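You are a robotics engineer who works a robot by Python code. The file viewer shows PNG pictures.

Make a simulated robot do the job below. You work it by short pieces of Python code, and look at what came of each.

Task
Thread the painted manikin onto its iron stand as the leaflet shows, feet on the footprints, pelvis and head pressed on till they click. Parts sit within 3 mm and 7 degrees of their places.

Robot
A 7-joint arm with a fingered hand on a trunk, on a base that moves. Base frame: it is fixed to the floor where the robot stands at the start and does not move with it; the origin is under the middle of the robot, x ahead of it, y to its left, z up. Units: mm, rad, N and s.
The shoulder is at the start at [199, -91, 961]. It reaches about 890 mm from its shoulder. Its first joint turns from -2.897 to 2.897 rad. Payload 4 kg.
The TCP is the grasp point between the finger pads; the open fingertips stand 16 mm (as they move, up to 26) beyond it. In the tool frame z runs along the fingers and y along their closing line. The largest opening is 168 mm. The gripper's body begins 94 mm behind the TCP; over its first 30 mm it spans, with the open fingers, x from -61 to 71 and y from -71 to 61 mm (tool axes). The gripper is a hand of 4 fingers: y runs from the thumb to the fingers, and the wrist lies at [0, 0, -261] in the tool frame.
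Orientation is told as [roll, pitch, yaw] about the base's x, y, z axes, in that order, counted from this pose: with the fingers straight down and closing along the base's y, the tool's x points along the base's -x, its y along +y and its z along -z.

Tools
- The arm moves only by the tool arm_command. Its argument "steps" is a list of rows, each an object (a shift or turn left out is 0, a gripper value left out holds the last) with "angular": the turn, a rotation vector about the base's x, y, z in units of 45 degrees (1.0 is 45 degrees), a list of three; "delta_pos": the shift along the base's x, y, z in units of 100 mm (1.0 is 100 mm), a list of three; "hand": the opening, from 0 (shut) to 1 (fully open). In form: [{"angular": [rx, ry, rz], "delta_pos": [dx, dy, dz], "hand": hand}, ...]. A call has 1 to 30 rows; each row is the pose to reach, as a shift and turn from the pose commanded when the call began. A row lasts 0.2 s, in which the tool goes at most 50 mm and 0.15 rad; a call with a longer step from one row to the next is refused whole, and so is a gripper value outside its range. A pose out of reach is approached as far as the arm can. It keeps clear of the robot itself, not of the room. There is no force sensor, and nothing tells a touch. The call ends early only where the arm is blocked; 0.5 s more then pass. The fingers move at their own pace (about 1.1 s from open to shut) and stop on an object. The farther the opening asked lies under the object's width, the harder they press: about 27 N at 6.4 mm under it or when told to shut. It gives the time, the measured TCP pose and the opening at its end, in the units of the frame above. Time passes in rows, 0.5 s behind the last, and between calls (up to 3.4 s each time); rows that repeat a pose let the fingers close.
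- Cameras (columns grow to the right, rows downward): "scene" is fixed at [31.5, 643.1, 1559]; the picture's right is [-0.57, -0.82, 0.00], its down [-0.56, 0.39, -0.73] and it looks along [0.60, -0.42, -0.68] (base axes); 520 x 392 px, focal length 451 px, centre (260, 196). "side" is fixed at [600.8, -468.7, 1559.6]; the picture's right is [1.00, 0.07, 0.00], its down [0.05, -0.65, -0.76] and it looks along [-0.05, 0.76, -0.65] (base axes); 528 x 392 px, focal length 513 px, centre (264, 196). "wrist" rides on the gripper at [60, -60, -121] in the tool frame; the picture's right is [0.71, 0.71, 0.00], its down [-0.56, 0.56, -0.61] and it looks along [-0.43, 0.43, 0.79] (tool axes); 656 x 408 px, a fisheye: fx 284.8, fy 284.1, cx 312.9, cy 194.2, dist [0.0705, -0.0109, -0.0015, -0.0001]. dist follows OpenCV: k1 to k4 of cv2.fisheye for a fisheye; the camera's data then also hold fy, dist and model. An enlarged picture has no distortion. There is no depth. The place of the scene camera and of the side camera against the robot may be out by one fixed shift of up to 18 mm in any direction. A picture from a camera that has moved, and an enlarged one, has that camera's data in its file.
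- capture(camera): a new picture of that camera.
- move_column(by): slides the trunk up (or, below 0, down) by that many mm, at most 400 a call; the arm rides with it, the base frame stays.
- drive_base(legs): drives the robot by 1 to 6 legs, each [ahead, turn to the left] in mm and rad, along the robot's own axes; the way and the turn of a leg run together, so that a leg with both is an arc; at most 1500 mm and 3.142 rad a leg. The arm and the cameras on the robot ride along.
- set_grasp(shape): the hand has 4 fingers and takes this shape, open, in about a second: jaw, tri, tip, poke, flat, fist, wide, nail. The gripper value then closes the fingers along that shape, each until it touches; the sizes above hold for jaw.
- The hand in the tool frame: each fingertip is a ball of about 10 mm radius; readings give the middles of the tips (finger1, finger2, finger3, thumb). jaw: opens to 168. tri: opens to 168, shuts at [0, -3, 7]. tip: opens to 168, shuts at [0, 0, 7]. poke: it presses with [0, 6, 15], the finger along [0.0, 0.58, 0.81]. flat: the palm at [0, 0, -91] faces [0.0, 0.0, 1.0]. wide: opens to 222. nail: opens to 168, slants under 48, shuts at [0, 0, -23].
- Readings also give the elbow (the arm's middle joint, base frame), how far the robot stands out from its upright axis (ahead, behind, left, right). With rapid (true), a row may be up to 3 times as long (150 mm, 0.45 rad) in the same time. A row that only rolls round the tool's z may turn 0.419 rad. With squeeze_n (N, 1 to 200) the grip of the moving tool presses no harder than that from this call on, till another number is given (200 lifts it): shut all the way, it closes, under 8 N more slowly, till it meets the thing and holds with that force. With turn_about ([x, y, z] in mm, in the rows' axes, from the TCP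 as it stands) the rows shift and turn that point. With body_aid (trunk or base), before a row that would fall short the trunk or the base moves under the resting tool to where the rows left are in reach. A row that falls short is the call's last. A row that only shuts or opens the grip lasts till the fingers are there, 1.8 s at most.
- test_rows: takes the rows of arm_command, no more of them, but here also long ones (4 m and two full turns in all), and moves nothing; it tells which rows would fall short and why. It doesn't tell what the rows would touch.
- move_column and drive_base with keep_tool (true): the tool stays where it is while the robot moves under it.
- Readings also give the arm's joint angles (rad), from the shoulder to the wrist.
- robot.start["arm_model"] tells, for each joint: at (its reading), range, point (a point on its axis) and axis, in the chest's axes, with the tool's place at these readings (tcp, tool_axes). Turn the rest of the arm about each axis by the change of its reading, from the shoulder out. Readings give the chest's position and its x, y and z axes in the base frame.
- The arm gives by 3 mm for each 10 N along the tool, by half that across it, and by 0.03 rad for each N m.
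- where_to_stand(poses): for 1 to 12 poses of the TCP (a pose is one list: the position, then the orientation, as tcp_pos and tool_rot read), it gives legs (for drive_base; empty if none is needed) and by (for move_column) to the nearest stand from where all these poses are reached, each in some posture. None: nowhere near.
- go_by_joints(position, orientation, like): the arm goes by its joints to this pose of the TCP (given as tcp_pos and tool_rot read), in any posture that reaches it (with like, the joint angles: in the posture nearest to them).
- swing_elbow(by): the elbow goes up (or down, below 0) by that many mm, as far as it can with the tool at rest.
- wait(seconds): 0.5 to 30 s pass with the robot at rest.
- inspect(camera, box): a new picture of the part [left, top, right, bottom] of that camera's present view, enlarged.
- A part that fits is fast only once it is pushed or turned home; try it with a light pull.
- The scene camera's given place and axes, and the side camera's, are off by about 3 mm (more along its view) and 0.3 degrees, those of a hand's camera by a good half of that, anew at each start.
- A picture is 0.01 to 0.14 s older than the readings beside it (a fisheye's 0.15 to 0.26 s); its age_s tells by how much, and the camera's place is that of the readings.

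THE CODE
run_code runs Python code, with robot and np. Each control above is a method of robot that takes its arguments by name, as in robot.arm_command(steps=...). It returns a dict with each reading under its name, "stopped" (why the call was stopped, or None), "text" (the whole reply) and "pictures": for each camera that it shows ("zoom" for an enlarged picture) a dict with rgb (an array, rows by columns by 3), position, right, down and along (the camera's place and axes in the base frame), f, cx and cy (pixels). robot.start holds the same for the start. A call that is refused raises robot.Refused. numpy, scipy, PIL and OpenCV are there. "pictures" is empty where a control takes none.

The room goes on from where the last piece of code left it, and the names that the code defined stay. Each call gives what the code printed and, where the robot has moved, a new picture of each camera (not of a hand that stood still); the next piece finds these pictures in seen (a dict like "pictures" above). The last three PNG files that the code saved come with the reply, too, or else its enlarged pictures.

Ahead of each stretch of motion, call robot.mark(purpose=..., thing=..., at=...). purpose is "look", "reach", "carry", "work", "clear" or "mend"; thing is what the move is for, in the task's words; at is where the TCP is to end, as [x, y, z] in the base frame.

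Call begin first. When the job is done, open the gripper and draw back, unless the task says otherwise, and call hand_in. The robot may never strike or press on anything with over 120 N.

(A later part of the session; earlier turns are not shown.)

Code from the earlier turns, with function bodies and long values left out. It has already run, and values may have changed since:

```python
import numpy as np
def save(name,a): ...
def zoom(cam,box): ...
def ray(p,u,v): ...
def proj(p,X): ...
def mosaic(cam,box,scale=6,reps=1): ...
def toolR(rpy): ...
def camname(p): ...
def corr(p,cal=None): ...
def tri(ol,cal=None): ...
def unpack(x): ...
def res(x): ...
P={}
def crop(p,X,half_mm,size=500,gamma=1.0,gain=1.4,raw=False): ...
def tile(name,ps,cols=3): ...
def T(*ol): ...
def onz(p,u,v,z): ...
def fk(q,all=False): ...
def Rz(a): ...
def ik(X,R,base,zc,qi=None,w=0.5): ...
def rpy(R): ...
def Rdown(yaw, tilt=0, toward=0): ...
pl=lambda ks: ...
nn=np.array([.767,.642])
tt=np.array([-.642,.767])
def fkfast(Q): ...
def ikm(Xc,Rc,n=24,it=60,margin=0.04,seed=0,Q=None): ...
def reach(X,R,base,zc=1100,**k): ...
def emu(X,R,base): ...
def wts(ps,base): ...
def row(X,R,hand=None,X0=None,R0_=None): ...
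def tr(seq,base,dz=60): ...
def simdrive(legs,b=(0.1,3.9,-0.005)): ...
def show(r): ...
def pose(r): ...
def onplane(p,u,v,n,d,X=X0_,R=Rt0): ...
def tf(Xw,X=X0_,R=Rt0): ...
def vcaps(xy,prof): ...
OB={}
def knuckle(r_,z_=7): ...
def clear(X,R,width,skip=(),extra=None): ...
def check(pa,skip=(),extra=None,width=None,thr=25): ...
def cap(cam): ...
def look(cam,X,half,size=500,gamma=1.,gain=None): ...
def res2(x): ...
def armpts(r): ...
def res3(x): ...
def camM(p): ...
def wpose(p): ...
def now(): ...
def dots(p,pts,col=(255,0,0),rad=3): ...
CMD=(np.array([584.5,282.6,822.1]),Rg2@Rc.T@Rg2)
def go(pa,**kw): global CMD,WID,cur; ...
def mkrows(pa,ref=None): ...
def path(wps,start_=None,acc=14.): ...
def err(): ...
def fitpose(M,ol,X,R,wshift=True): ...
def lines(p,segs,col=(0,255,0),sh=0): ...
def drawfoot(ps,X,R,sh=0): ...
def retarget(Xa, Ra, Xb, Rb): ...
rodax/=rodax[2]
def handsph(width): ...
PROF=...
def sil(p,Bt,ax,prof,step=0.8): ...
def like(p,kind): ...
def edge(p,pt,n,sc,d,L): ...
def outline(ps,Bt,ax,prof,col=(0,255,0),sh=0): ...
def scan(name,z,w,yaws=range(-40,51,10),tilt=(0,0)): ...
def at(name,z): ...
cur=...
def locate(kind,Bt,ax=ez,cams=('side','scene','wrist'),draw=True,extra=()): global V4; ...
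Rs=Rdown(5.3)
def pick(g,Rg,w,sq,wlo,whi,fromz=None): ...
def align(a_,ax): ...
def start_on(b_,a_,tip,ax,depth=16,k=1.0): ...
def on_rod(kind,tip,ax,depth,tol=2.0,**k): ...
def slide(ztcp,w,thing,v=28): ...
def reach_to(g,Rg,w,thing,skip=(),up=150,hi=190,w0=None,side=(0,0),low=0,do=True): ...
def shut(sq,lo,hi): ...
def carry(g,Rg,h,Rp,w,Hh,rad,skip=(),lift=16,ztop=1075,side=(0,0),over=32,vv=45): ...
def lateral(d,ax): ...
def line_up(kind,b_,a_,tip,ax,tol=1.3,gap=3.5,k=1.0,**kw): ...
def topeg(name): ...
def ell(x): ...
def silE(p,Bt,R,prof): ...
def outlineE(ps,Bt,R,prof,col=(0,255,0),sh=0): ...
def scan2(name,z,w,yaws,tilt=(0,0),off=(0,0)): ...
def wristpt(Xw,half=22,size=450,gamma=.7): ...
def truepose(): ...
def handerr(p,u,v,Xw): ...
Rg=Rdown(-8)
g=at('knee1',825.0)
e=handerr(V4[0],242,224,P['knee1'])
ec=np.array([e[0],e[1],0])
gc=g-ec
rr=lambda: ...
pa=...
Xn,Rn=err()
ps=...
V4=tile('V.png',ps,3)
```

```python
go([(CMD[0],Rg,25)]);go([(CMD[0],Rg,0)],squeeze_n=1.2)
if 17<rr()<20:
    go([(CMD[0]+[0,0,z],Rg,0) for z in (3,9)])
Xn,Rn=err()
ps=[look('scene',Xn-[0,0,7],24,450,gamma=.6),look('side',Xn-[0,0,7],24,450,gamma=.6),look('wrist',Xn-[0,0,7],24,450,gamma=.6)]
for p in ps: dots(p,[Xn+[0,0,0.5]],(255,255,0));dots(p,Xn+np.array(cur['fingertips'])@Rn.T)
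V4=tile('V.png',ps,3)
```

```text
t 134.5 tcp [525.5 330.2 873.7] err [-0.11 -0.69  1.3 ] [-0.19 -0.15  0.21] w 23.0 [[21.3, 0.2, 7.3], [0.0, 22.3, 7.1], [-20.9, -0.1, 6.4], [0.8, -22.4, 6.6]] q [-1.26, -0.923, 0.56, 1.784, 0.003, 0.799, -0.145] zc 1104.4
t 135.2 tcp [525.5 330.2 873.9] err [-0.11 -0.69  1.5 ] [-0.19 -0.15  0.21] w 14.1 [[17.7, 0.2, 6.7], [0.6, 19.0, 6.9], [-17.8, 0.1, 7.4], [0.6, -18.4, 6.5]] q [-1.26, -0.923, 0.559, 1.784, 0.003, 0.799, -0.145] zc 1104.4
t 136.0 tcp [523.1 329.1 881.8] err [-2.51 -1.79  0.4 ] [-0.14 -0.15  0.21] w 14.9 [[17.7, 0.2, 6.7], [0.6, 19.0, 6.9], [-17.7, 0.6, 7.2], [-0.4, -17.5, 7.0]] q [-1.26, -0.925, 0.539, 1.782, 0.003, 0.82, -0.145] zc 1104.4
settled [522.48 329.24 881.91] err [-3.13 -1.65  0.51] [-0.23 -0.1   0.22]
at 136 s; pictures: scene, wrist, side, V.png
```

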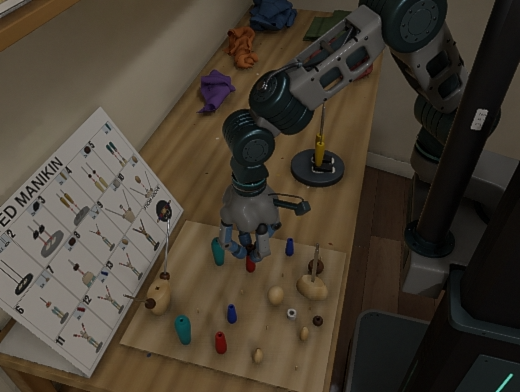

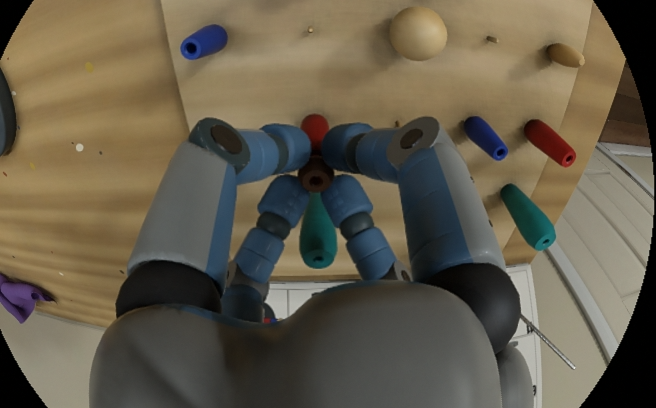

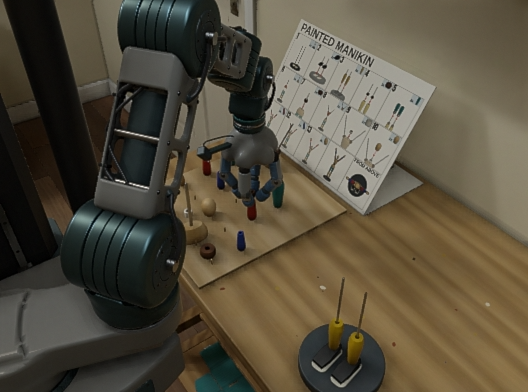

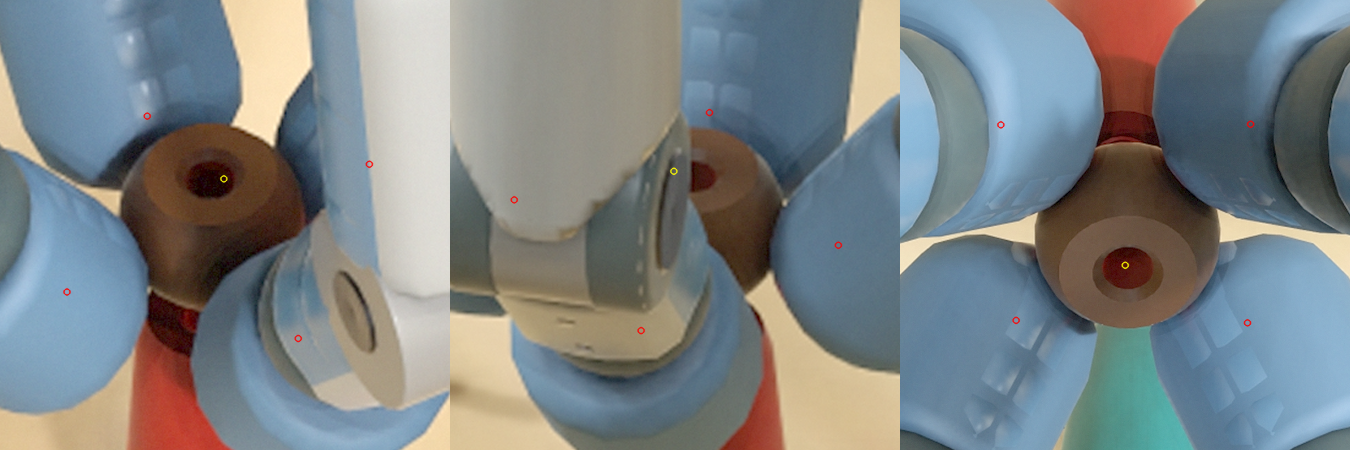

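```python
OB.pop('knee1',None);h=P['rodRtop']+[0.8,0.6,5+13.5]
pa=path([(CMD[0]+[0,0,25],Rg,0,15,30),(CMD[0]+[60,-110,170],Rg,0,90,40),(h+[0,0,34],Rs,0,30,40),(h,Rs,0,0,14)],acc=10)
def knee_look(tip,hz):
    global V4
    Xn,Rn=err();c=tip+[0,0,hz]
    ps=[look('scene',c-[0,0,7],24,450,gamma=.6),look('side',c-[0,0,7],24,450,gamma=.6),look('wrist',c-[0,0,7],24,450,gamma=.6)]
    for p in ps: dots(p,[tip],(255,0,255));dots(p,[c],(255,255,0))
    V4=tile('V.png',ps,3)
if check(pa,width=17):
    robot.mark(purpose='carry',thing='knee',at=[714.5,-11.7,915])
    go(pa);knee_look(P['rodRtop'],19.5)
```

```text
18 rows; clearances {'rodR': (np.float64(9.3), 17), 'red2': (np.float64(13.6), 0), 'rodL': (np.float64(15.5), 17)}
every row is in reach
t 139.9 tcp [ 715.4  -11.1 1019.6] err [ 0.25 -0.21  0.19] [ 0.13 -0.16  0.03] w 14.9 [[17.7, 0.2, 6.7], [0.6, 19.0, 6.9], [-17.7, 0.6, 7.2], [-0.4, -17.5, 7.0]] q [-0.562, -0.81, 0.094, 1.89, 0.0, 1.155, -1.183] zc 1104.4
settled [ 714.47  -11.82 1019.73] err [-0.68 -0.94  0.32] [ 0.12 -0.09  0.03]
at 140 s; pictures: scene, wrist, side, V.png
```

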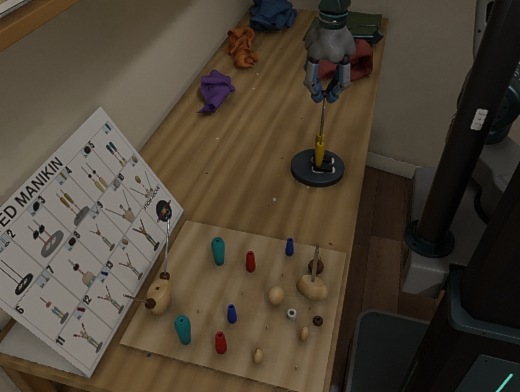

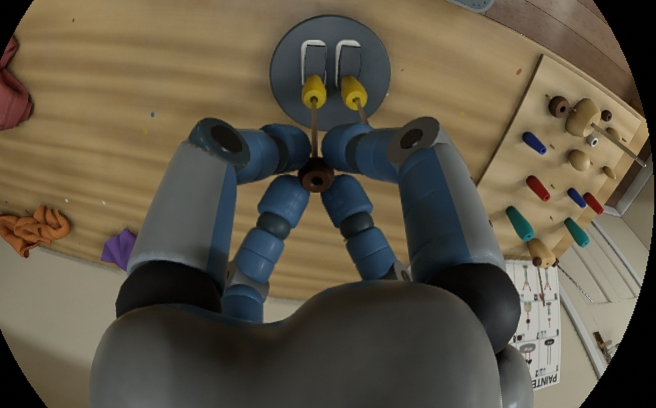

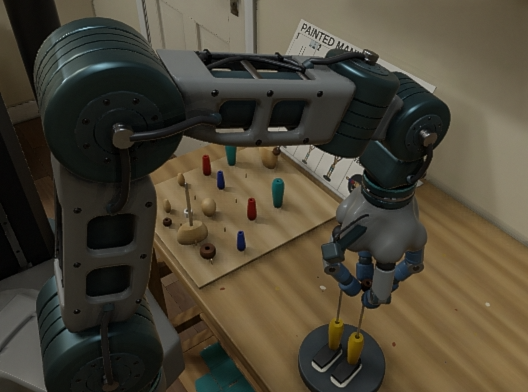

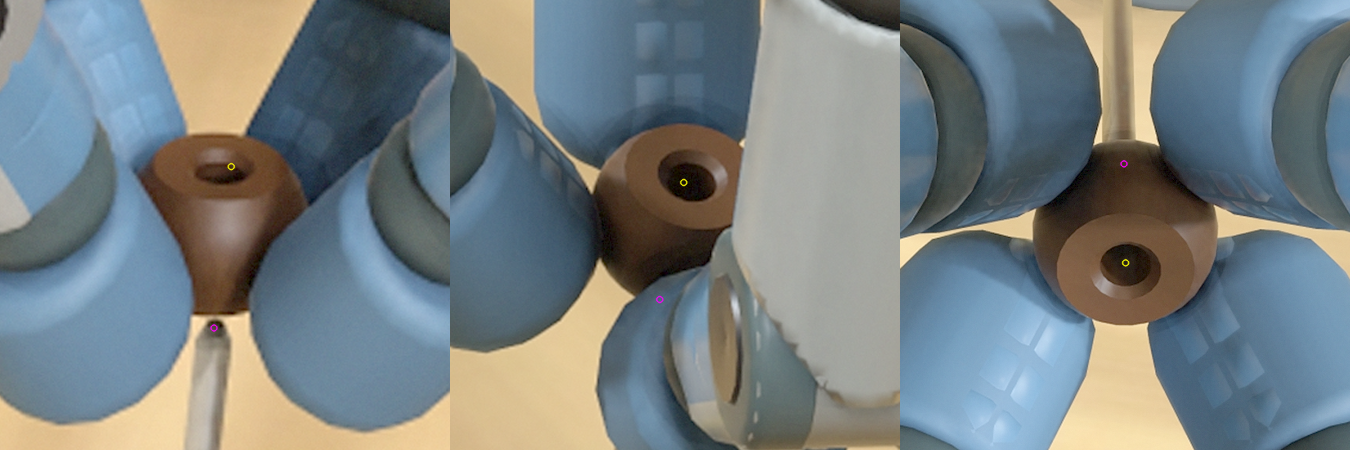

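```python
X1=CMD[0]+[-0.6,-0.4,0]
go(path([(X1-[0,0,2.5],None,0,1,4),(X1-[0,0,11],None,0,0,3.5),(X1-rodax*26,None,0,0,7)],acc=6))
knee_look(P['rodRtop'],19.5-26)
```

```text
t 141.4 tcp [713.7 -11.8 993.3] err [-0.99 -0.41 -0.11] [ 0.08 -0.22  0.03] w 14.8 [[17.7, 0.2, 6.7], [0.7, 18.2, 7.4], [-17.7, 0.6, 7.2], [-0.4, -17.5, 7.0]] q [-0.557, -0.824, 0.127, 1.946, 0.002, 1.065, -1.178] zc 1104.4
settled [713.15 -11.23 993.15] err [-1.54  0.16 -0.27] [ 0.04 -0.21 -0.  ]
at 141 s; pictures: scene, wrist, side, V.png
```

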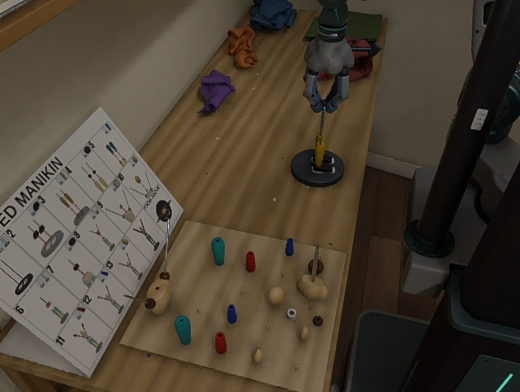

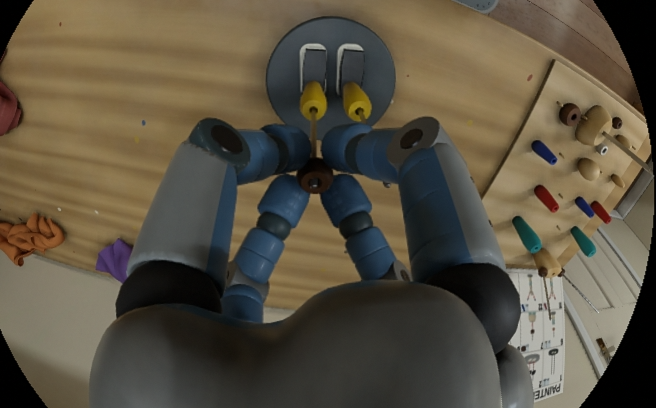

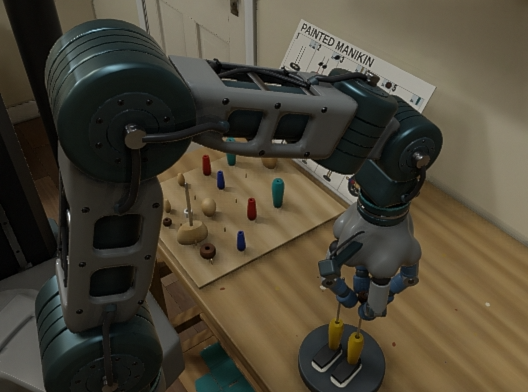

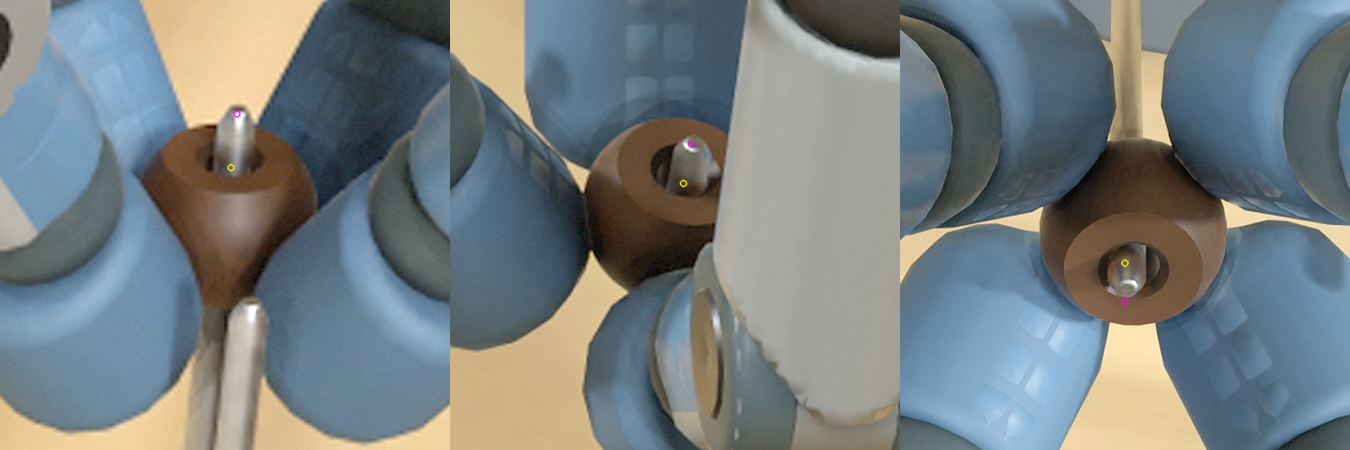

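```python
CMD0=CMD;slide(917.5,30,'knee')
OB['kneeR']=[(P['rodRbot']+[0,0,88],P['rodRbot']+[0,0,88.1],9.7)]
def tri_head():
    pr=[(0,7),(6,11.5),(14,14.8),(24,16),(33,14.2),(39,10),(43,3)];PROF['head']=pr;return pr
tri_head()
scan2('knee2',826,25,range(38,51,2));scan2('neck',834,18,range(40,66,5));scan2('blue1',866.5,18,range(0,61,15))
ps=[look('scene',P['rodRbot']+[0,0,85],30,450,gamma=.6),look('scene',P['knee2']+[15,15,0],60,450,gamma=.7),look('wrist',P['rodRbot']+[0,0,85],30,450,gamma=.6)];V4=tile('V.png',ps,3)
```

```text
t 142.9 tcp [715.9 -11.8 918. ] err [ 0.8  -0.12  0.5 ] [-0.04 -0.18  0.03] w 0.1 [[12.8, -0.5, 7.9], [0.5, 11.2, 6.5], [-13.2, 0.4, 6.9], [0.1, -11.0, 8.2]] q [-0.543, -0.836, 0.274, 2.044, 0.0, 0.82, -1.178] zc 1104.4
t 143.6 tcp [715.9 -11.4 917.7] err [0.8  0.28 0.2 ] [ 0.08 -0.22  0.03] w 29.2 [[25.9, -0.3, 7.4], [1.1, 24.3, 7.2], [-23.9, -0.2, 7.0], [-0.4, -23.8, 6.8]] q [-0.543, -0.836, 0.274, 2.046, 0.0, 0.819, -1.176] zc 1104.4
38 [('hand2', -1), ('pelvis', 2), ('neck', 2)]
40 [('hand2', 0), ('pelvis', 1), ('neck', 2)]
42 [('pelvis', 1), ('hand2', 1), ('neck', 2)]
44 [('pelvis', 1), ('neck', 2), ('hand2', 2)]
46 [('pelvis', 0), ('peg6', 2), ('neck', 3)]
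48 [('pelvis', 0), ('peg6', 1), ('spine', 1)]
50 [('spine', 0), ('pelvis', 0), ('peg6', 0)]
40 [('head', -2), ('spine', 8), ('knee2', 9)]
45 [('head', 0), ('spine', 8), ('knee2', 9)]
50 [('head', 2), ('spine', 8), ('hand2', 8)]
55 [('head', 2), ('spine', 4), ('hand2', 7)]
60 [('head', 0), ('spine', 3), ('hand2', 5)]
65 [('head', -2), ('spine', 3), ('hand2', 3)]
0 [('red1', 27), ('teal1', 30), ('head', 46)]
15 [('red1', 22), ('teal1', 36), ('p_yel2', 46)]
30 [('red1', 19), ('teal1', 44), ('p_yel2', 44)]
45 [('red1', 19), ('teal1', 43), ('p_yel2', 44)]
60 [('red1', 21), ('teal1', 35), ('p_yel2', 46)]
at 144 s; pictures: scene, wrist, side, V.png
```

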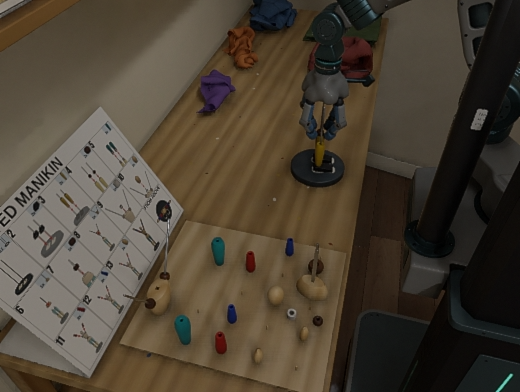

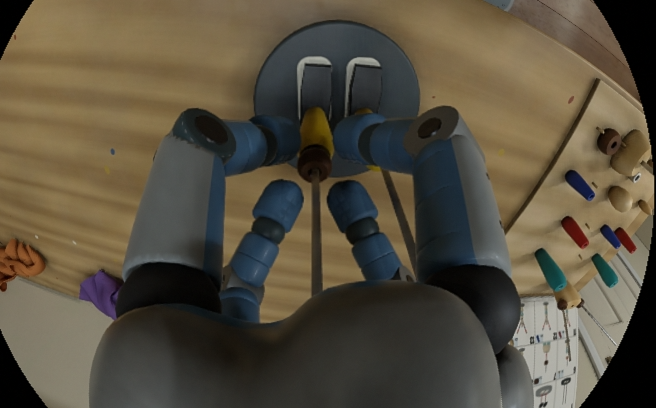

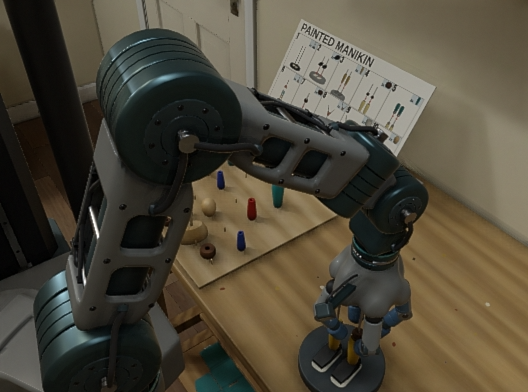

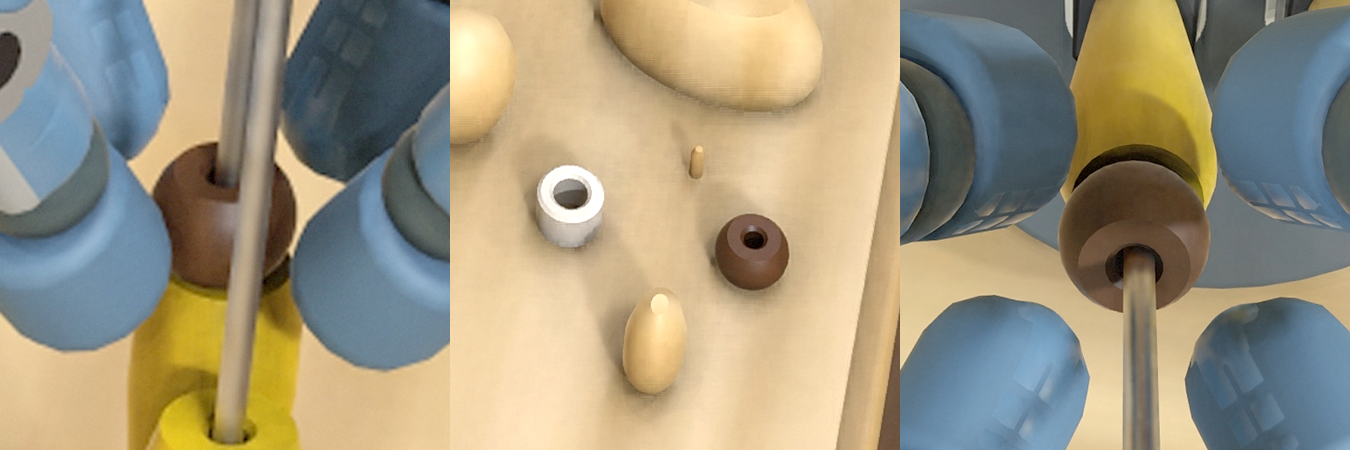

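```python
Rg=Rdown(43);g=at('knee2',825.0)
pa=path([(CMD[0]+rodax*150,None,None,42,45),(g+[-12,22,215],Rg,24,95,45),(g+[-10,6,75],Rg,24,18,30),(g+[-2,1,40],Rg,24,8,20),(g+[0,0,19],Rg,24,0,14)])
ok=check(pa)
rt_=at('blue1',P['blue1'][2]+14.3)
pb=path([(g+[0,0,16],Rg,0,0,12),(g+[-6,6,36],Rg,0,8,30),(g+[-8,26,60],Rg,0,18,40),(rt_+[0,0,18],Rg,0,14,45),(rt_+[0,0,5],Rg,0,1,10),(rt_,Rg,0,0,4)],start_=(g,Rg,0),acc=14)
CMDs=CMD;CMD=(g,Rg);m=check(pb,skip=('knee2',),width=17);CMD=CMDs
if ok:
    robot.mark(purpose='reach',thing='knee',at=[float(v) for v in g]);go(pa,squeeze_n=10)
    V4=tile('V.png',[look('wrist',P['knee2'],24,450,gamma=.6),look('wrist',P['knee2'],70,450,gamma=.7),look('scene',P['knee2']+[0,0,30],70,450,gamma=.7)],3)
```

```text
24 rows; clearances {'hand2': (np.float64(4.2), 23), 'spine': (np.float64(5.8), 23), 'kneeR': (np.float64(7.3), 0), 'pelvis': (np.float64(10.3), 23), 'knee2': (np.float64(11.6), 23), 'rodL': (np.float64(11.9), 1), 'peg6': (np.float64(11.9), 23), 'rodR': (np.float64(12.5), 1), 'neck': (np.float64(13.2), 23), 'shinL': (np.float64(16.1), 0), 'shinR': (np.float64(16.5), 0), 'board': (np.float64(18.0), 23)}
every row is in reach
13 rows; clearances {'hand2': (np.float64(3.6), 0), 'blue1': (np.float64(4.9), 12), 'peg6': (np.float64(5.4), 0), 'board': (np.float64(6.3), 0), 'pelvis': (np.float64(7.1), 0), 'spine': (np.float64(7.2), 0), 'neck': (np.float64(8.7), 0), 'red1': (np.float64(19.7), 12)}
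every row is in reach
t 151.3 tcp [349.3 295.5 845.6] err [-0.47 -2.1   1.6 ] [-0.31  0.42  0.03] w 24.1 [[21.9, 0.5, 6.9], [0.2, 21.5, 7.8], [-22.0, -0.3, 7.4], [0.3, -22.5, 7.3]] q [-0.065, -2.344, 1.557, 0.03, -0.695, 1.559, -0.112] zc 1106.6
at 151 s; pictures: scene, wrist, side, V.png
```

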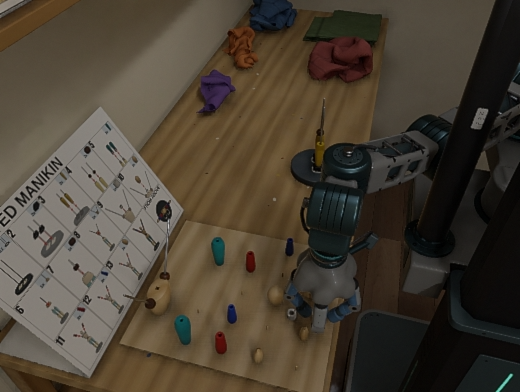

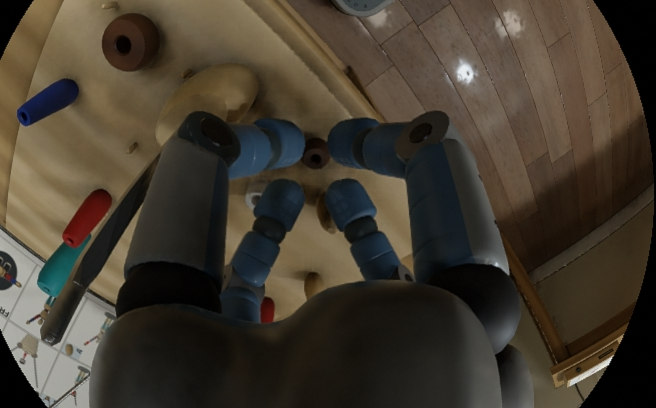

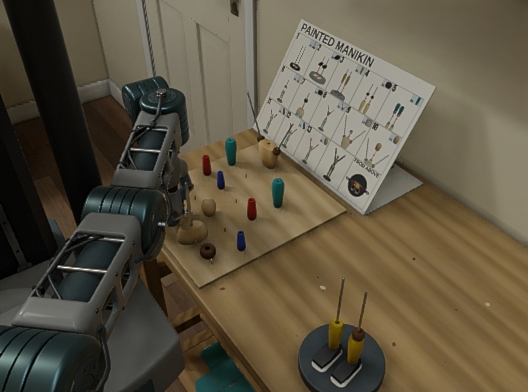

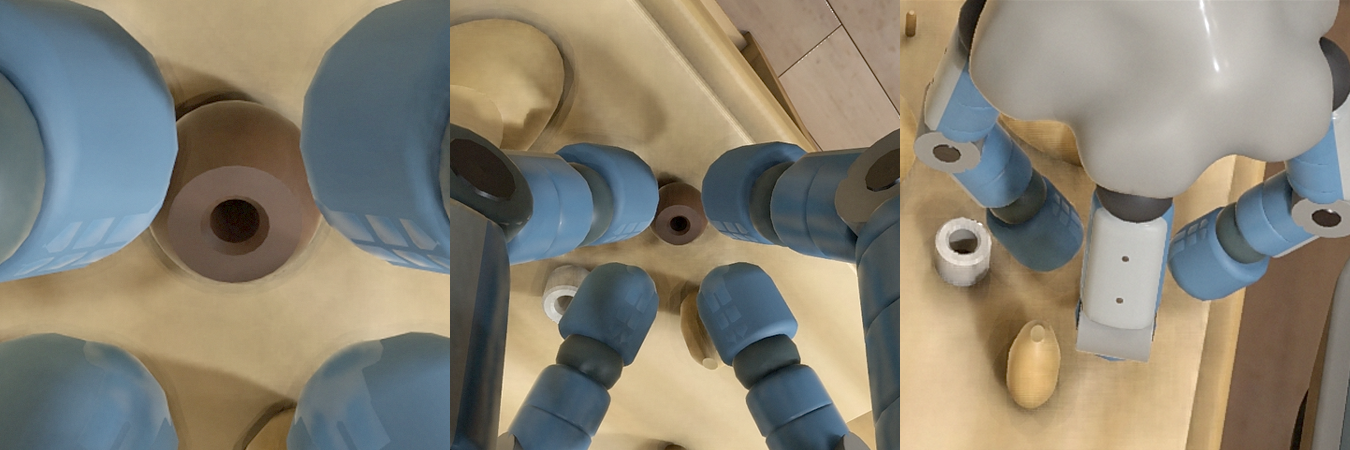

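```python
e=handerr(V4[0],233,226,P['knee2']+[0,0,0.4]);ec=np.array([e[0],e[1],0]);gc=g-ec*0.8
pa=path([(gc+[0,0,3],Rg,24,1,8),(gc,Rg,24,0,4)],acc=7)+[(gc,Rg,24)]
print(robot.test_rows(steps=mkrows(pa+pb))['text'])
go(pa)
V4=tile('V.png',[look('wrist',P['knee2']-[0,0,5],26,450,gamma=.6),look('wrist',P['knee2'],70,450,gamma=.7),look('scene',P['knee2']+[0,0,10],60,450,gamma=.7)],3)
```

```text
hand err by picture [-0.1  -2.39  2.62]
would fall short: row 3, 4, 5, 8 (row 3: the arm would meet the robot's body; short by 7.0 mm and 0.017 rad; another posture of the arm reaches the last pose; with body_aid the robot looks for a place from which the rows are in reach)
fingertips at the last pose, as now bent (base frame): [[428.0, 410.0, 861.0], [430.0, 441.0, 861.0], [461.0, 440.0, 861.0], [460.0, 409.0, 861.0]]
t 152.6 tcp [349.9 299.  830.4] err [ 0.05 -0.51  5.4 ] [-0.72  1.36  0.08] w 24.1 [[21.9, 0.5, 6.9], [0.2, 21.5, 7.8], [-22.0, -0.3, 7.4], [0.3, -22.5, 7.3]] q [-0.054, -2.361, 1.581, 0.037, -0.56, 1.529, -0.241] zc 1106.6
at 153 s; pictures: scene, wrist, side, V.png
```

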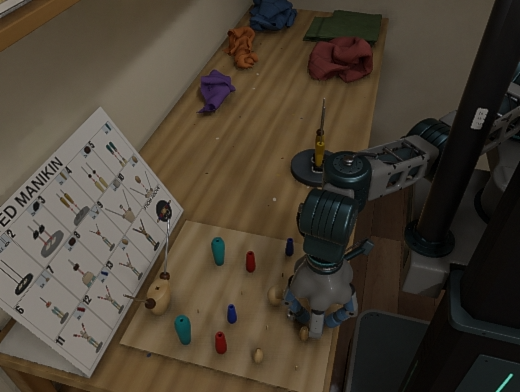

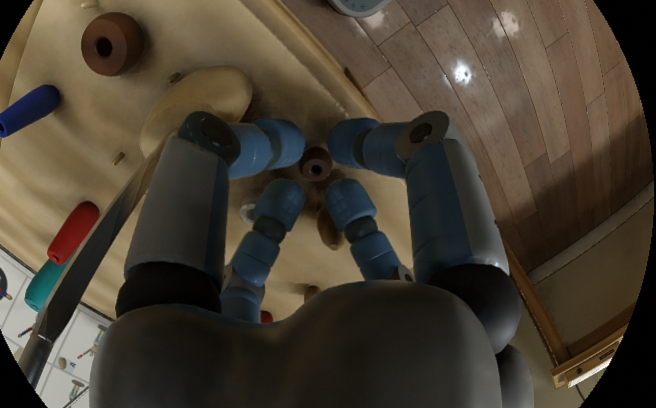

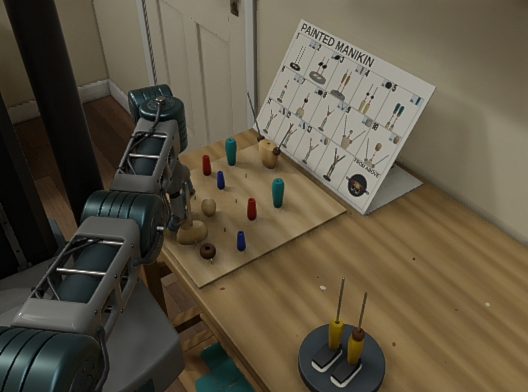

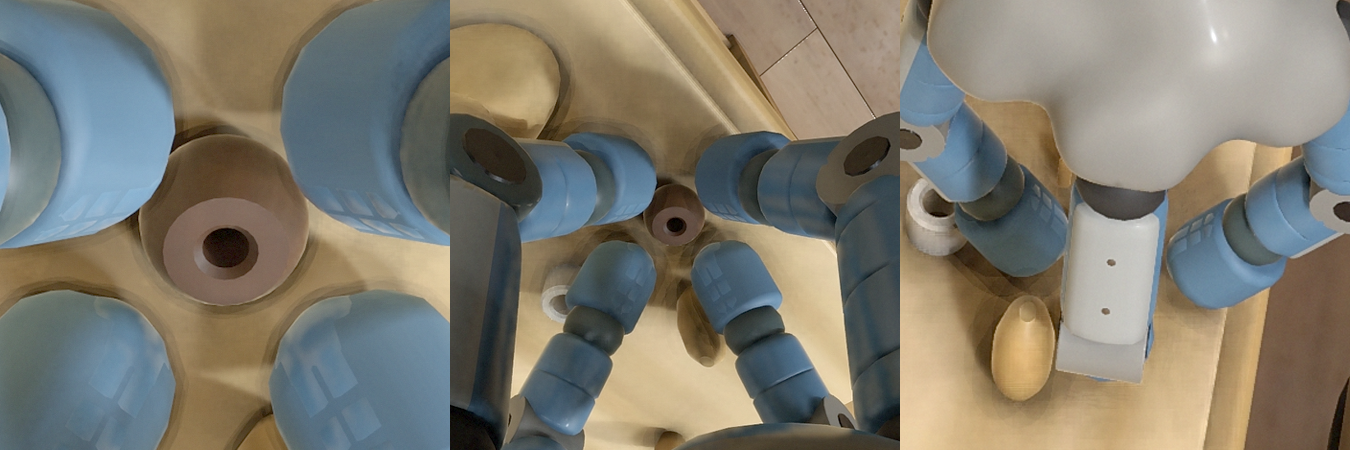

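```python
mast=T((seen['scene'],428,241),(seen['side'],103,257));bx=np.array([220.5,-67.1]);print(mast,Rz(51.1)[:2,:2]@(mast[:2]-bx),mast[:2]@nn,mast[:2]@tt)
PS={'knee2':(g,Rdown(43)),'teal1':(at('teal1',868),Rdown(0)),'pelvis':(at('spine',890),Rdown(27+45)),'neck':(at('neck',826),Rdown(50)),'chestpick':(at('chest',856),Rdown(-5)),'hand2':(at('hand2',832),Rdown(45)),'hand1':(at('hand1',832),Rdown(0)),'chest':(np.array([700,0,1185.]),Rs),'legs':(np.array([700,0,990.]),Rs)}
print(robot.where_to_stand(poses=[list(map(float,np.r_[X,rpy(R)])) for X,R in PS.values()])['text'])
hv=Rz(-51.1)[:,0];Xa,Ra=pose(cur)
for back in (100,170,240):
    print('back',back)
    for k,(X,R) in PS.items():
        rows=[row(Xa+[0,0,150]+hv*back,Ra,None,*CMD),row(np.array([560,200,1080.])+hv*back,Rs,None,*CMD),row(X+[0,0,100*(X[2]<1000)]+hv*back,R,None,*CMD),row(X+hv*back,R,None,*CMD)]
        print('  ',k,robot.test_rows(steps=rows)['text'].split('\n')[0][:110])
```

```text
[307.2   83.62 936.96] [-62.85 162.12] 289.309007619517 -133.08676445730518
legs: [[0.0, 1.571]]
by: 0.0
back 100
   knee2 would fall short: row 4 (row 4: joint 2, 4 at its end (1 is at the shoulder); short by 9.0 mm and 0.0 rad; ano
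   teal1 every row is in reach
   pelvis every row is in reach
   neck every row is in reach
   chestpick every row is in reach
   hand2 every row is in reach
   hand1 every row is in reach
   chest would fall short: row 3 (row 3: the arm can't take that pose from this posture; short by 140.0 mm and 0.0 rad;
   legs every row is in reach
back 170
   knee2 would fall short: row 3, 4 (row 3: joint 2, 5 at its end (1 is at the shoulder); short by 43.0 mm and 0.105 ra
   teal1 every row is in reach
   pelvis would fall short: row 4 (row 4: joint 2, 5 at its end (1 is at the shoulder); short by 19.0 mm and 0.0 rad; an
   neck every row is in reach
   chestpick every row is in reach
   hand2 every row is in reach
   hand1 every row is in reach
   chest every row is in reach
   legs every row is in reach
back 240
   knee2 would fall short: row 1, 3, 4 (row 1: joint 2, 5 at its end (1 is at the shoulder); short by 121.0 mm and 0.01
   teal1 would fall short: row 1 (row 1: joint 2, 5 at its end (1 is at the shoulder); short by 121.0 mm and 0.017 rad;
   pelvis would fall short: row 1, 4 (row 1: joint 2, 5 at its end (1 is at the shoulder); short by 121.0 mm and 0.017 r
   neck would fall short: row 1 (row 1: joint 2, 5 at its end (1 is at the shoulder); short by 121.0 mm and 0.017 rad;
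   chestpick would fall short: row 1 (row 1: joint 2, 5 at its end (1 is at the shoulder); short by 121.0 mm and 0.017 rad;
   hand2 would fall short: row 1, 4 (row 1: joint 2, 5 at its end (1 is at the shoulder); short by 121.0 mm and 0.017 r
   hand1 would fall short: row 1 (row 1: joint 2, 5 at its end (1 is at the shoulder); short by 121.0 mm and 0.017 rad;
   chest would fall short: row 1, 3, 4 (row 1: joint 2, 5 at its end (1 is at the shoulder); short by 121.0 mm and 0.01
   legs would fall short: row 1 (row 1: joint 2, 5 at its end (1 is at the shoulder); short by 121.0 mm and 0.017 rad;
at 153 s; pictures: scene, wrist, side
```

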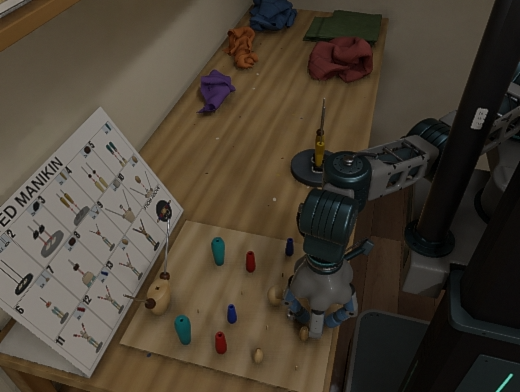

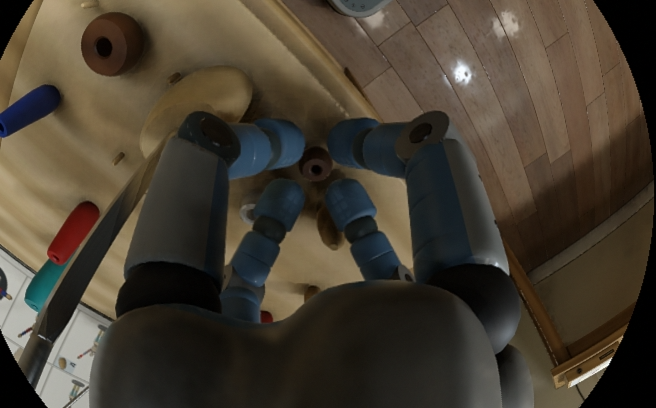

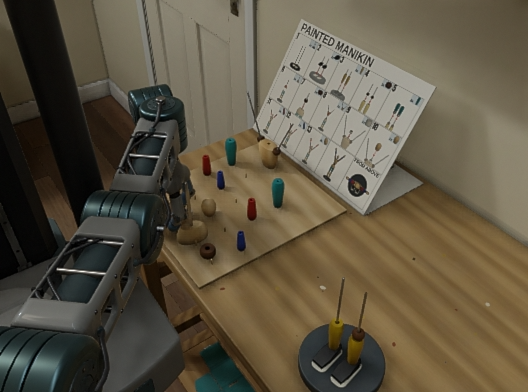

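```python
robot.mark(purpose='reach',thing='knee',at=[float(v) for v in gc])
go([(gc+[0,0,10],Rg,24),(gc+[0,0,18],Rg,24),(gc+[0,0,20],Rg,24)])
cur=robot.move_column(by=-21);CMD=(CMD[0]-[0,0,21],CMD[1]);print(cur['tcp_pos'],np.degrees(cur['tool_rot']),cur['chest position'],cur['fingertips'],CMD[0])
pb=path([(gc+[0,0,16],Rg,0,0,12),(gc+[-6,6,36],Rg,0,8,30),(gc+[-8,26,60],Rg,0,18,40),(rt_+[0,0,18],Rg,0,14,45),(rt_+[0,0,5],Rg,0,1,10),(rt_,Rg,0,0,4)],acc=14)
print(robot.test_rows(steps=mkrows(pb))['text'])
V4=tile('V.png',[look('wrist',P['knee2']-[0,0,5],26,450,gamma=.6),look('wrist',P['knee2'],70,450,gamma=.7),look('scene',P['knee2']+[0,0,10],60,450,gamma=.7)],3)
```

```text
t 153.6 tcp [350.4 299.4 849.6] err [ 0.55 -0.11  4.6 ] [-0.72  1.36  0.02] w 24.1 [[21.9, 0.5, 6.9], [0.2, 21.5, 7.8], [-22.0, -0.3, 7.4], [0.3, -22.5, 7.3]] q [-0.049, -2.365, 1.508, 0.108, -0.572, 1.531, -0.229] zc 1106.6
[348.9, 299.3, 828.5] [ 0.4   1.49 43.03] [220.4, -67.0, 1085.5] [[21.9, 0.5, 6.9], [0.2, 21.5, 7.8], [-22.0, -0.3, 7.4], [0.3, -22.5, 7.3]] [349.85 299.51 824.  ]
every row is in reach
fingertips at the last pose, as now bent (base frame): [[429.0, 410.0, 866.0], [430.0, 442.0, 865.0], [461.0, 440.0, 865.0], [460.0, 409.0, 865.0]]
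at 154 s; pictures: scene, wrist, side, V.png
```

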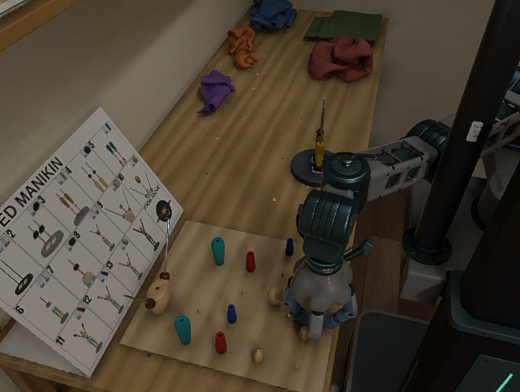

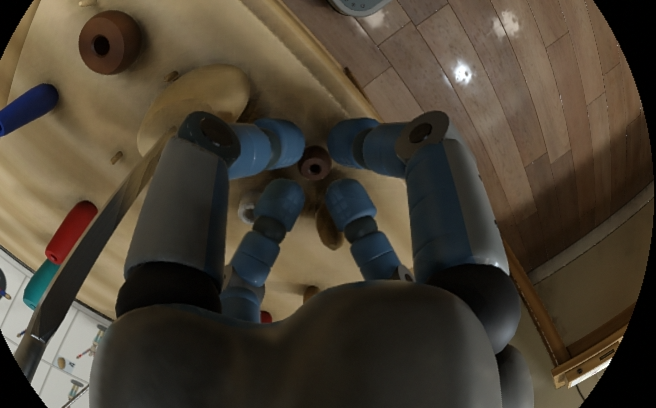

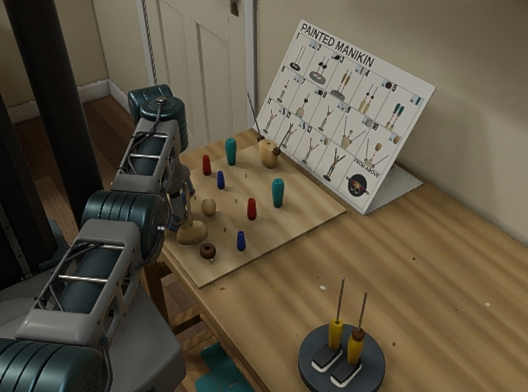

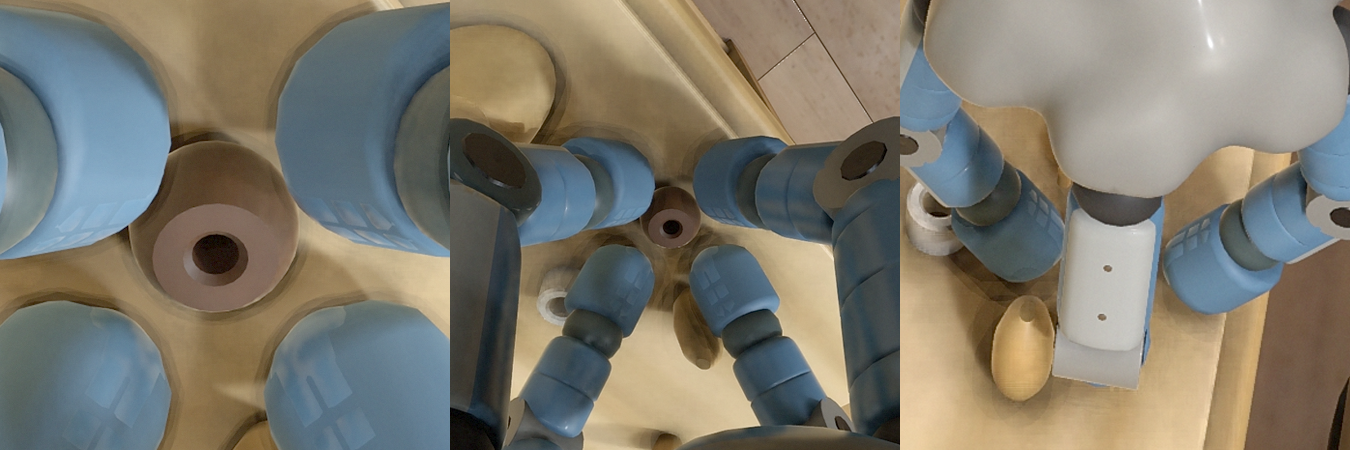

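```python
def sync():
    global CMD
    X,R=pose(cur);Xs=[]
    for d in (0.1,0.35,0.6,0.85):
        t_=robot.test_rows(steps=[{'delta_pos':[d/100]*3}]);f=np.array(t_['fingertips at the last pose, as now bent (base frame)'])
        Xs.append(f.mean(0)-d-R@np.array(cur['fingertips']).mean(0))
    print('sync: book',CMD[0],'true',np.mean(Xs,0),'read',X);return np.mean(Xs,0),R
CMD=sync()
e=handerr(V4[0],214,257,P['knee2']+[0,0,0.4]);gc=g-[e[0],e[1],0]-[0,0,0.5];print(gc)
pa=[(gc+[0,0,2.5],Rg,24),(gc,Rg,24),(gc,Rg,24)]
if robot.test_rows(steps=mkrows(pa))['text'].startswith('every'): go(pa)
V4=tile('V.png',[look('wrist',P['knee2']-[0,0,5],26,450,gamma=.6),look('wrist',P['knee2'],70,450,gamma=.7),look('scene',P['knee2']+[0,0,10],60,450,gamma=.7)],3)
```

```text
sync: book [349.85 299.51 824.  ] true [349.39 300.02 828.93] read [348.9 299.3 828.5]
hand err by picture [-0.11 -0.68  0.15]
[349.88 298.28 824.5 ]
t 155.2 tcp [349.7 297.6 825.6] err [-0.18 -0.68  1.1 ] [-0.32  0.17 -0.09] w 24.1 [[21.9, 0.5, 6.9], [0.2, 21.5, 7.8], [-22.0, -0.3, 7.4], [0.3, -22.5, 7.3]] q [-0.042, -2.377, 1.555, 0.026, -0.581, 1.566, -0.213] zc 1085.6
at 155 s; pictures: scene, wrist, side, V.png
```

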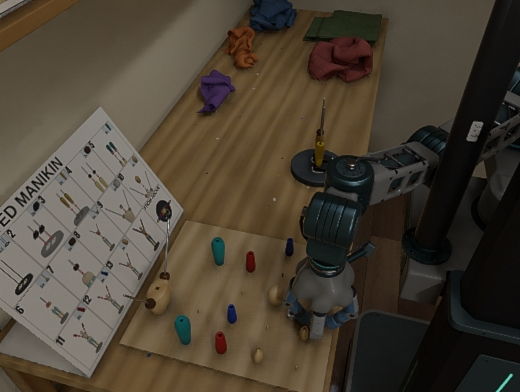

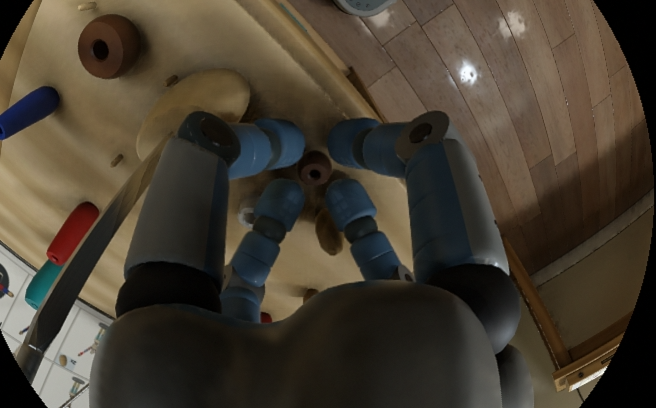

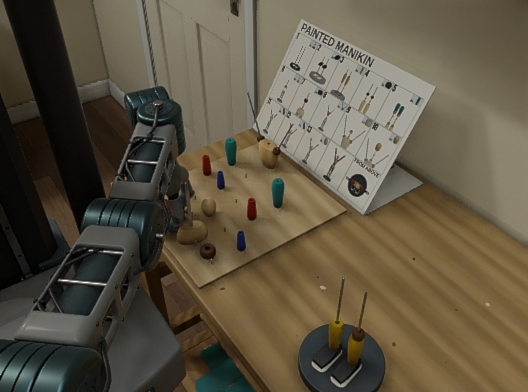

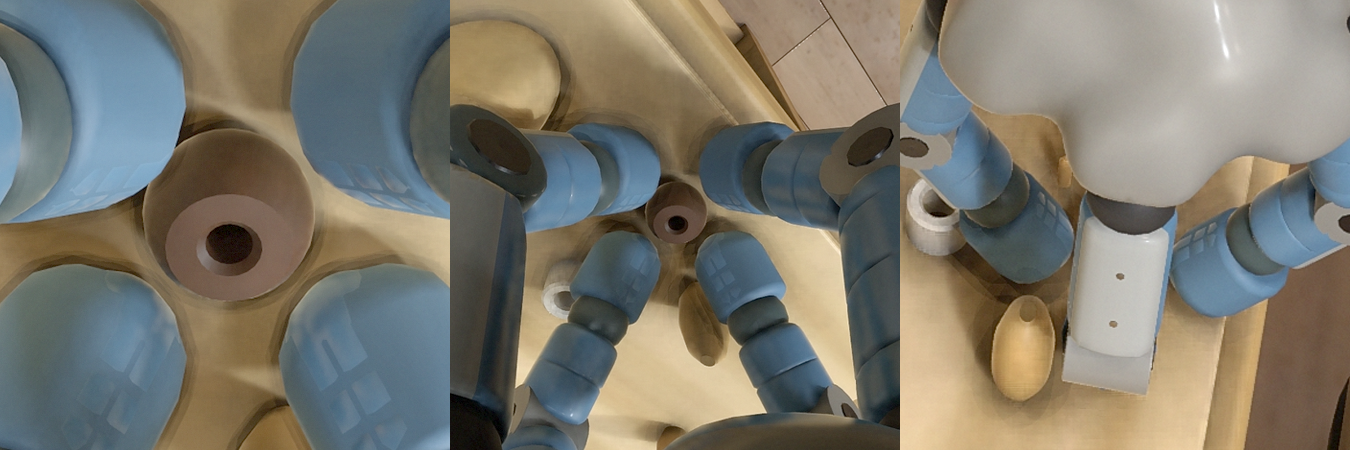

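```python
go([(gc,Rg,0)],squeeze_n=1)
rt_=at('blue1',P['blue1'][2]+14.0)+[0.8,0.6,0]
pb=path([(gc+[0,0,16],Rg,0,0,10),(gc+[-6,6,36],Rg,0,8,30),(gc+[-8,26,60],Rg,0,18,40),(rt_+[0,0,18],Rg,0,14,45),(rt_+[0,0,5],Rg,0,1,10),(rt_,Rg,0,0,4)],acc=13)
if 16.5<rr()<20 and robot.test_rows(steps=mkrows(pb))['text'].startswith('every'):
    robot.mark(purpose='carry',thing='knee',at=[float(v) for v in rt_])
    go(pb);Xn,Rn=err();c=P['blue1']+[0,0,7]
    ps=[look('scene',c,24,450,gamma=.6),look('side',c,24,450,gamma=.6),look('wrist',c,24,450,gamma=.6)]
    for p in ps: dots(p,[c+[0,0,7]],(255,255,0));dots(p,Xn+np.array(cur['fingertips'])@Rn.T)
    V4=tile('V.png',ps,3)
```

```text
t 155.9 tcp [349.6 296.5 826.2] err [-0.28 -1.78  1.7 ] [-0.36  0.05  0.03] w 10.8 [[17.5, 0.8, 6.9], [-0.6, 17.2, 9.0], [-17.5, 0.5, 7.1], [-0.1, -15.8, 8.5]] q [-0.04, -2.377, 1.553, 0.026, -0.583, 1.567, -0.213] zc 1085.6
t 158.9 tcp [446.8 426.5 866.8] err [ 0.47  0.58 -0.5 ] [-0.16 -0.08 -0.03] w 15.7 [[17.5, 0.8, 6.9], [0.4, 19.6, 6.9], [-17.5, 0.5, 7.1], [-0.3, -17.3, 7.2]] q [-0.881, -1.473, 1.421, 0.148, -0.52, 1.574, -0.339] zc 1087.5
settled [447.   425.95 866.73] err [ 0.67  0.02 -0.57] [-0.12 -0.08 -0.06]
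at 159 s; pictures: scene, wrist, side, V.png
```

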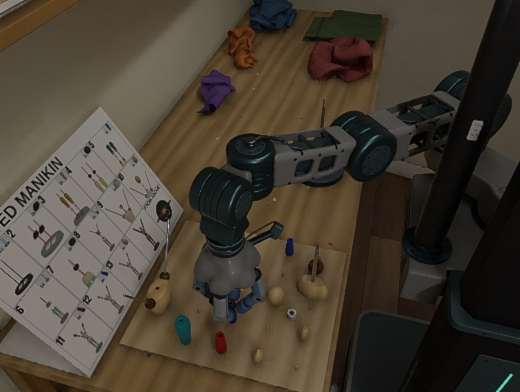

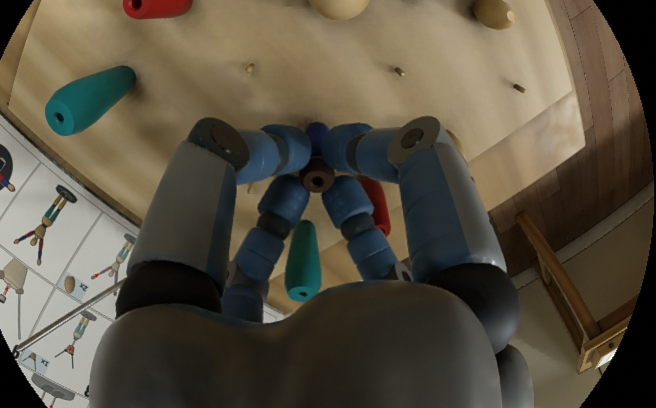

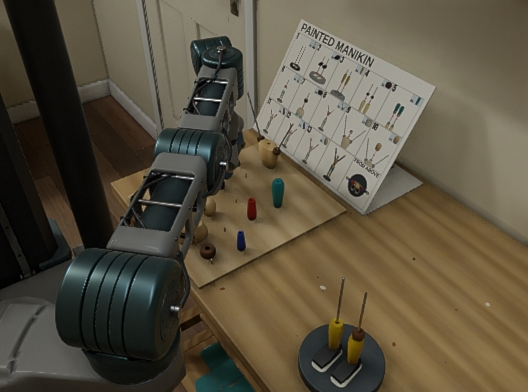

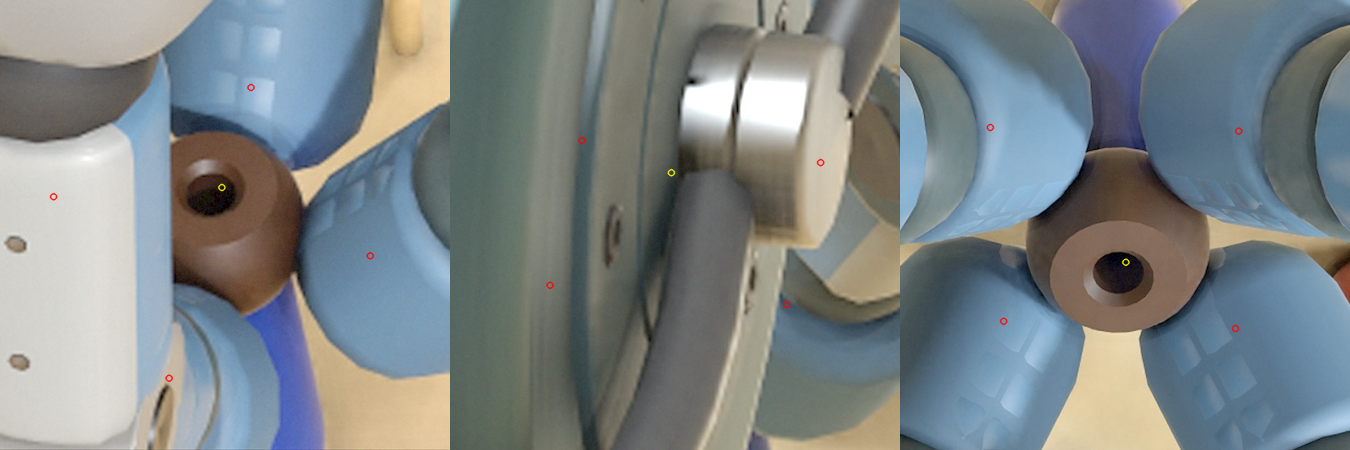

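```python
topeg('knee2');h=P['rodLtop']+[0.3,0.3,5+13.5]
pa=path([(CMD[0]+[0,0,25],Rg,0,15,30),(CMD[0]+[70,-120,175],Rdown(30),0,90,40),(h+[0,0,34],Rs,0,30,40),(h,Rs,0,0,14)],acc=10)
if check(pa,width=17):
    robot.mark(purpose='carry',thing='knee',at=[685,12,917])
    go(pa);knee_look(P['rodLtop'],19.5)
```

```text
20 rows; clearances {'blue1': (np.float64(8.0), 0), 'rodL': (np.float64(9.7), 19), 'rodR': (np.float64(16.3), 19), 'red1': (np.float64(21.8), 0)}
every row is in reach
t 163.3 tcp [ 684.2   14.1 1018.4] err [-0.77  1.35 -1.16] [-0.18  0.04  0.2 ] w 15.7 [[17.5, 0.8, 6.9], [0.4, 19.6, 6.9], [-17.5, 0.5, 7.1], [-0.3, -17.3, 7.2]] q [0.393, -1.81, 0.799, 0.771, -0.887, 1.574, -0.253] zc 1087.5
settled [ 684.43   11.64 1020.05] err [-0.54 -1.11  0.49] [-0.34  0.08  0.18]
at 163 s; pictures: scene, wrist, side, V.png
```

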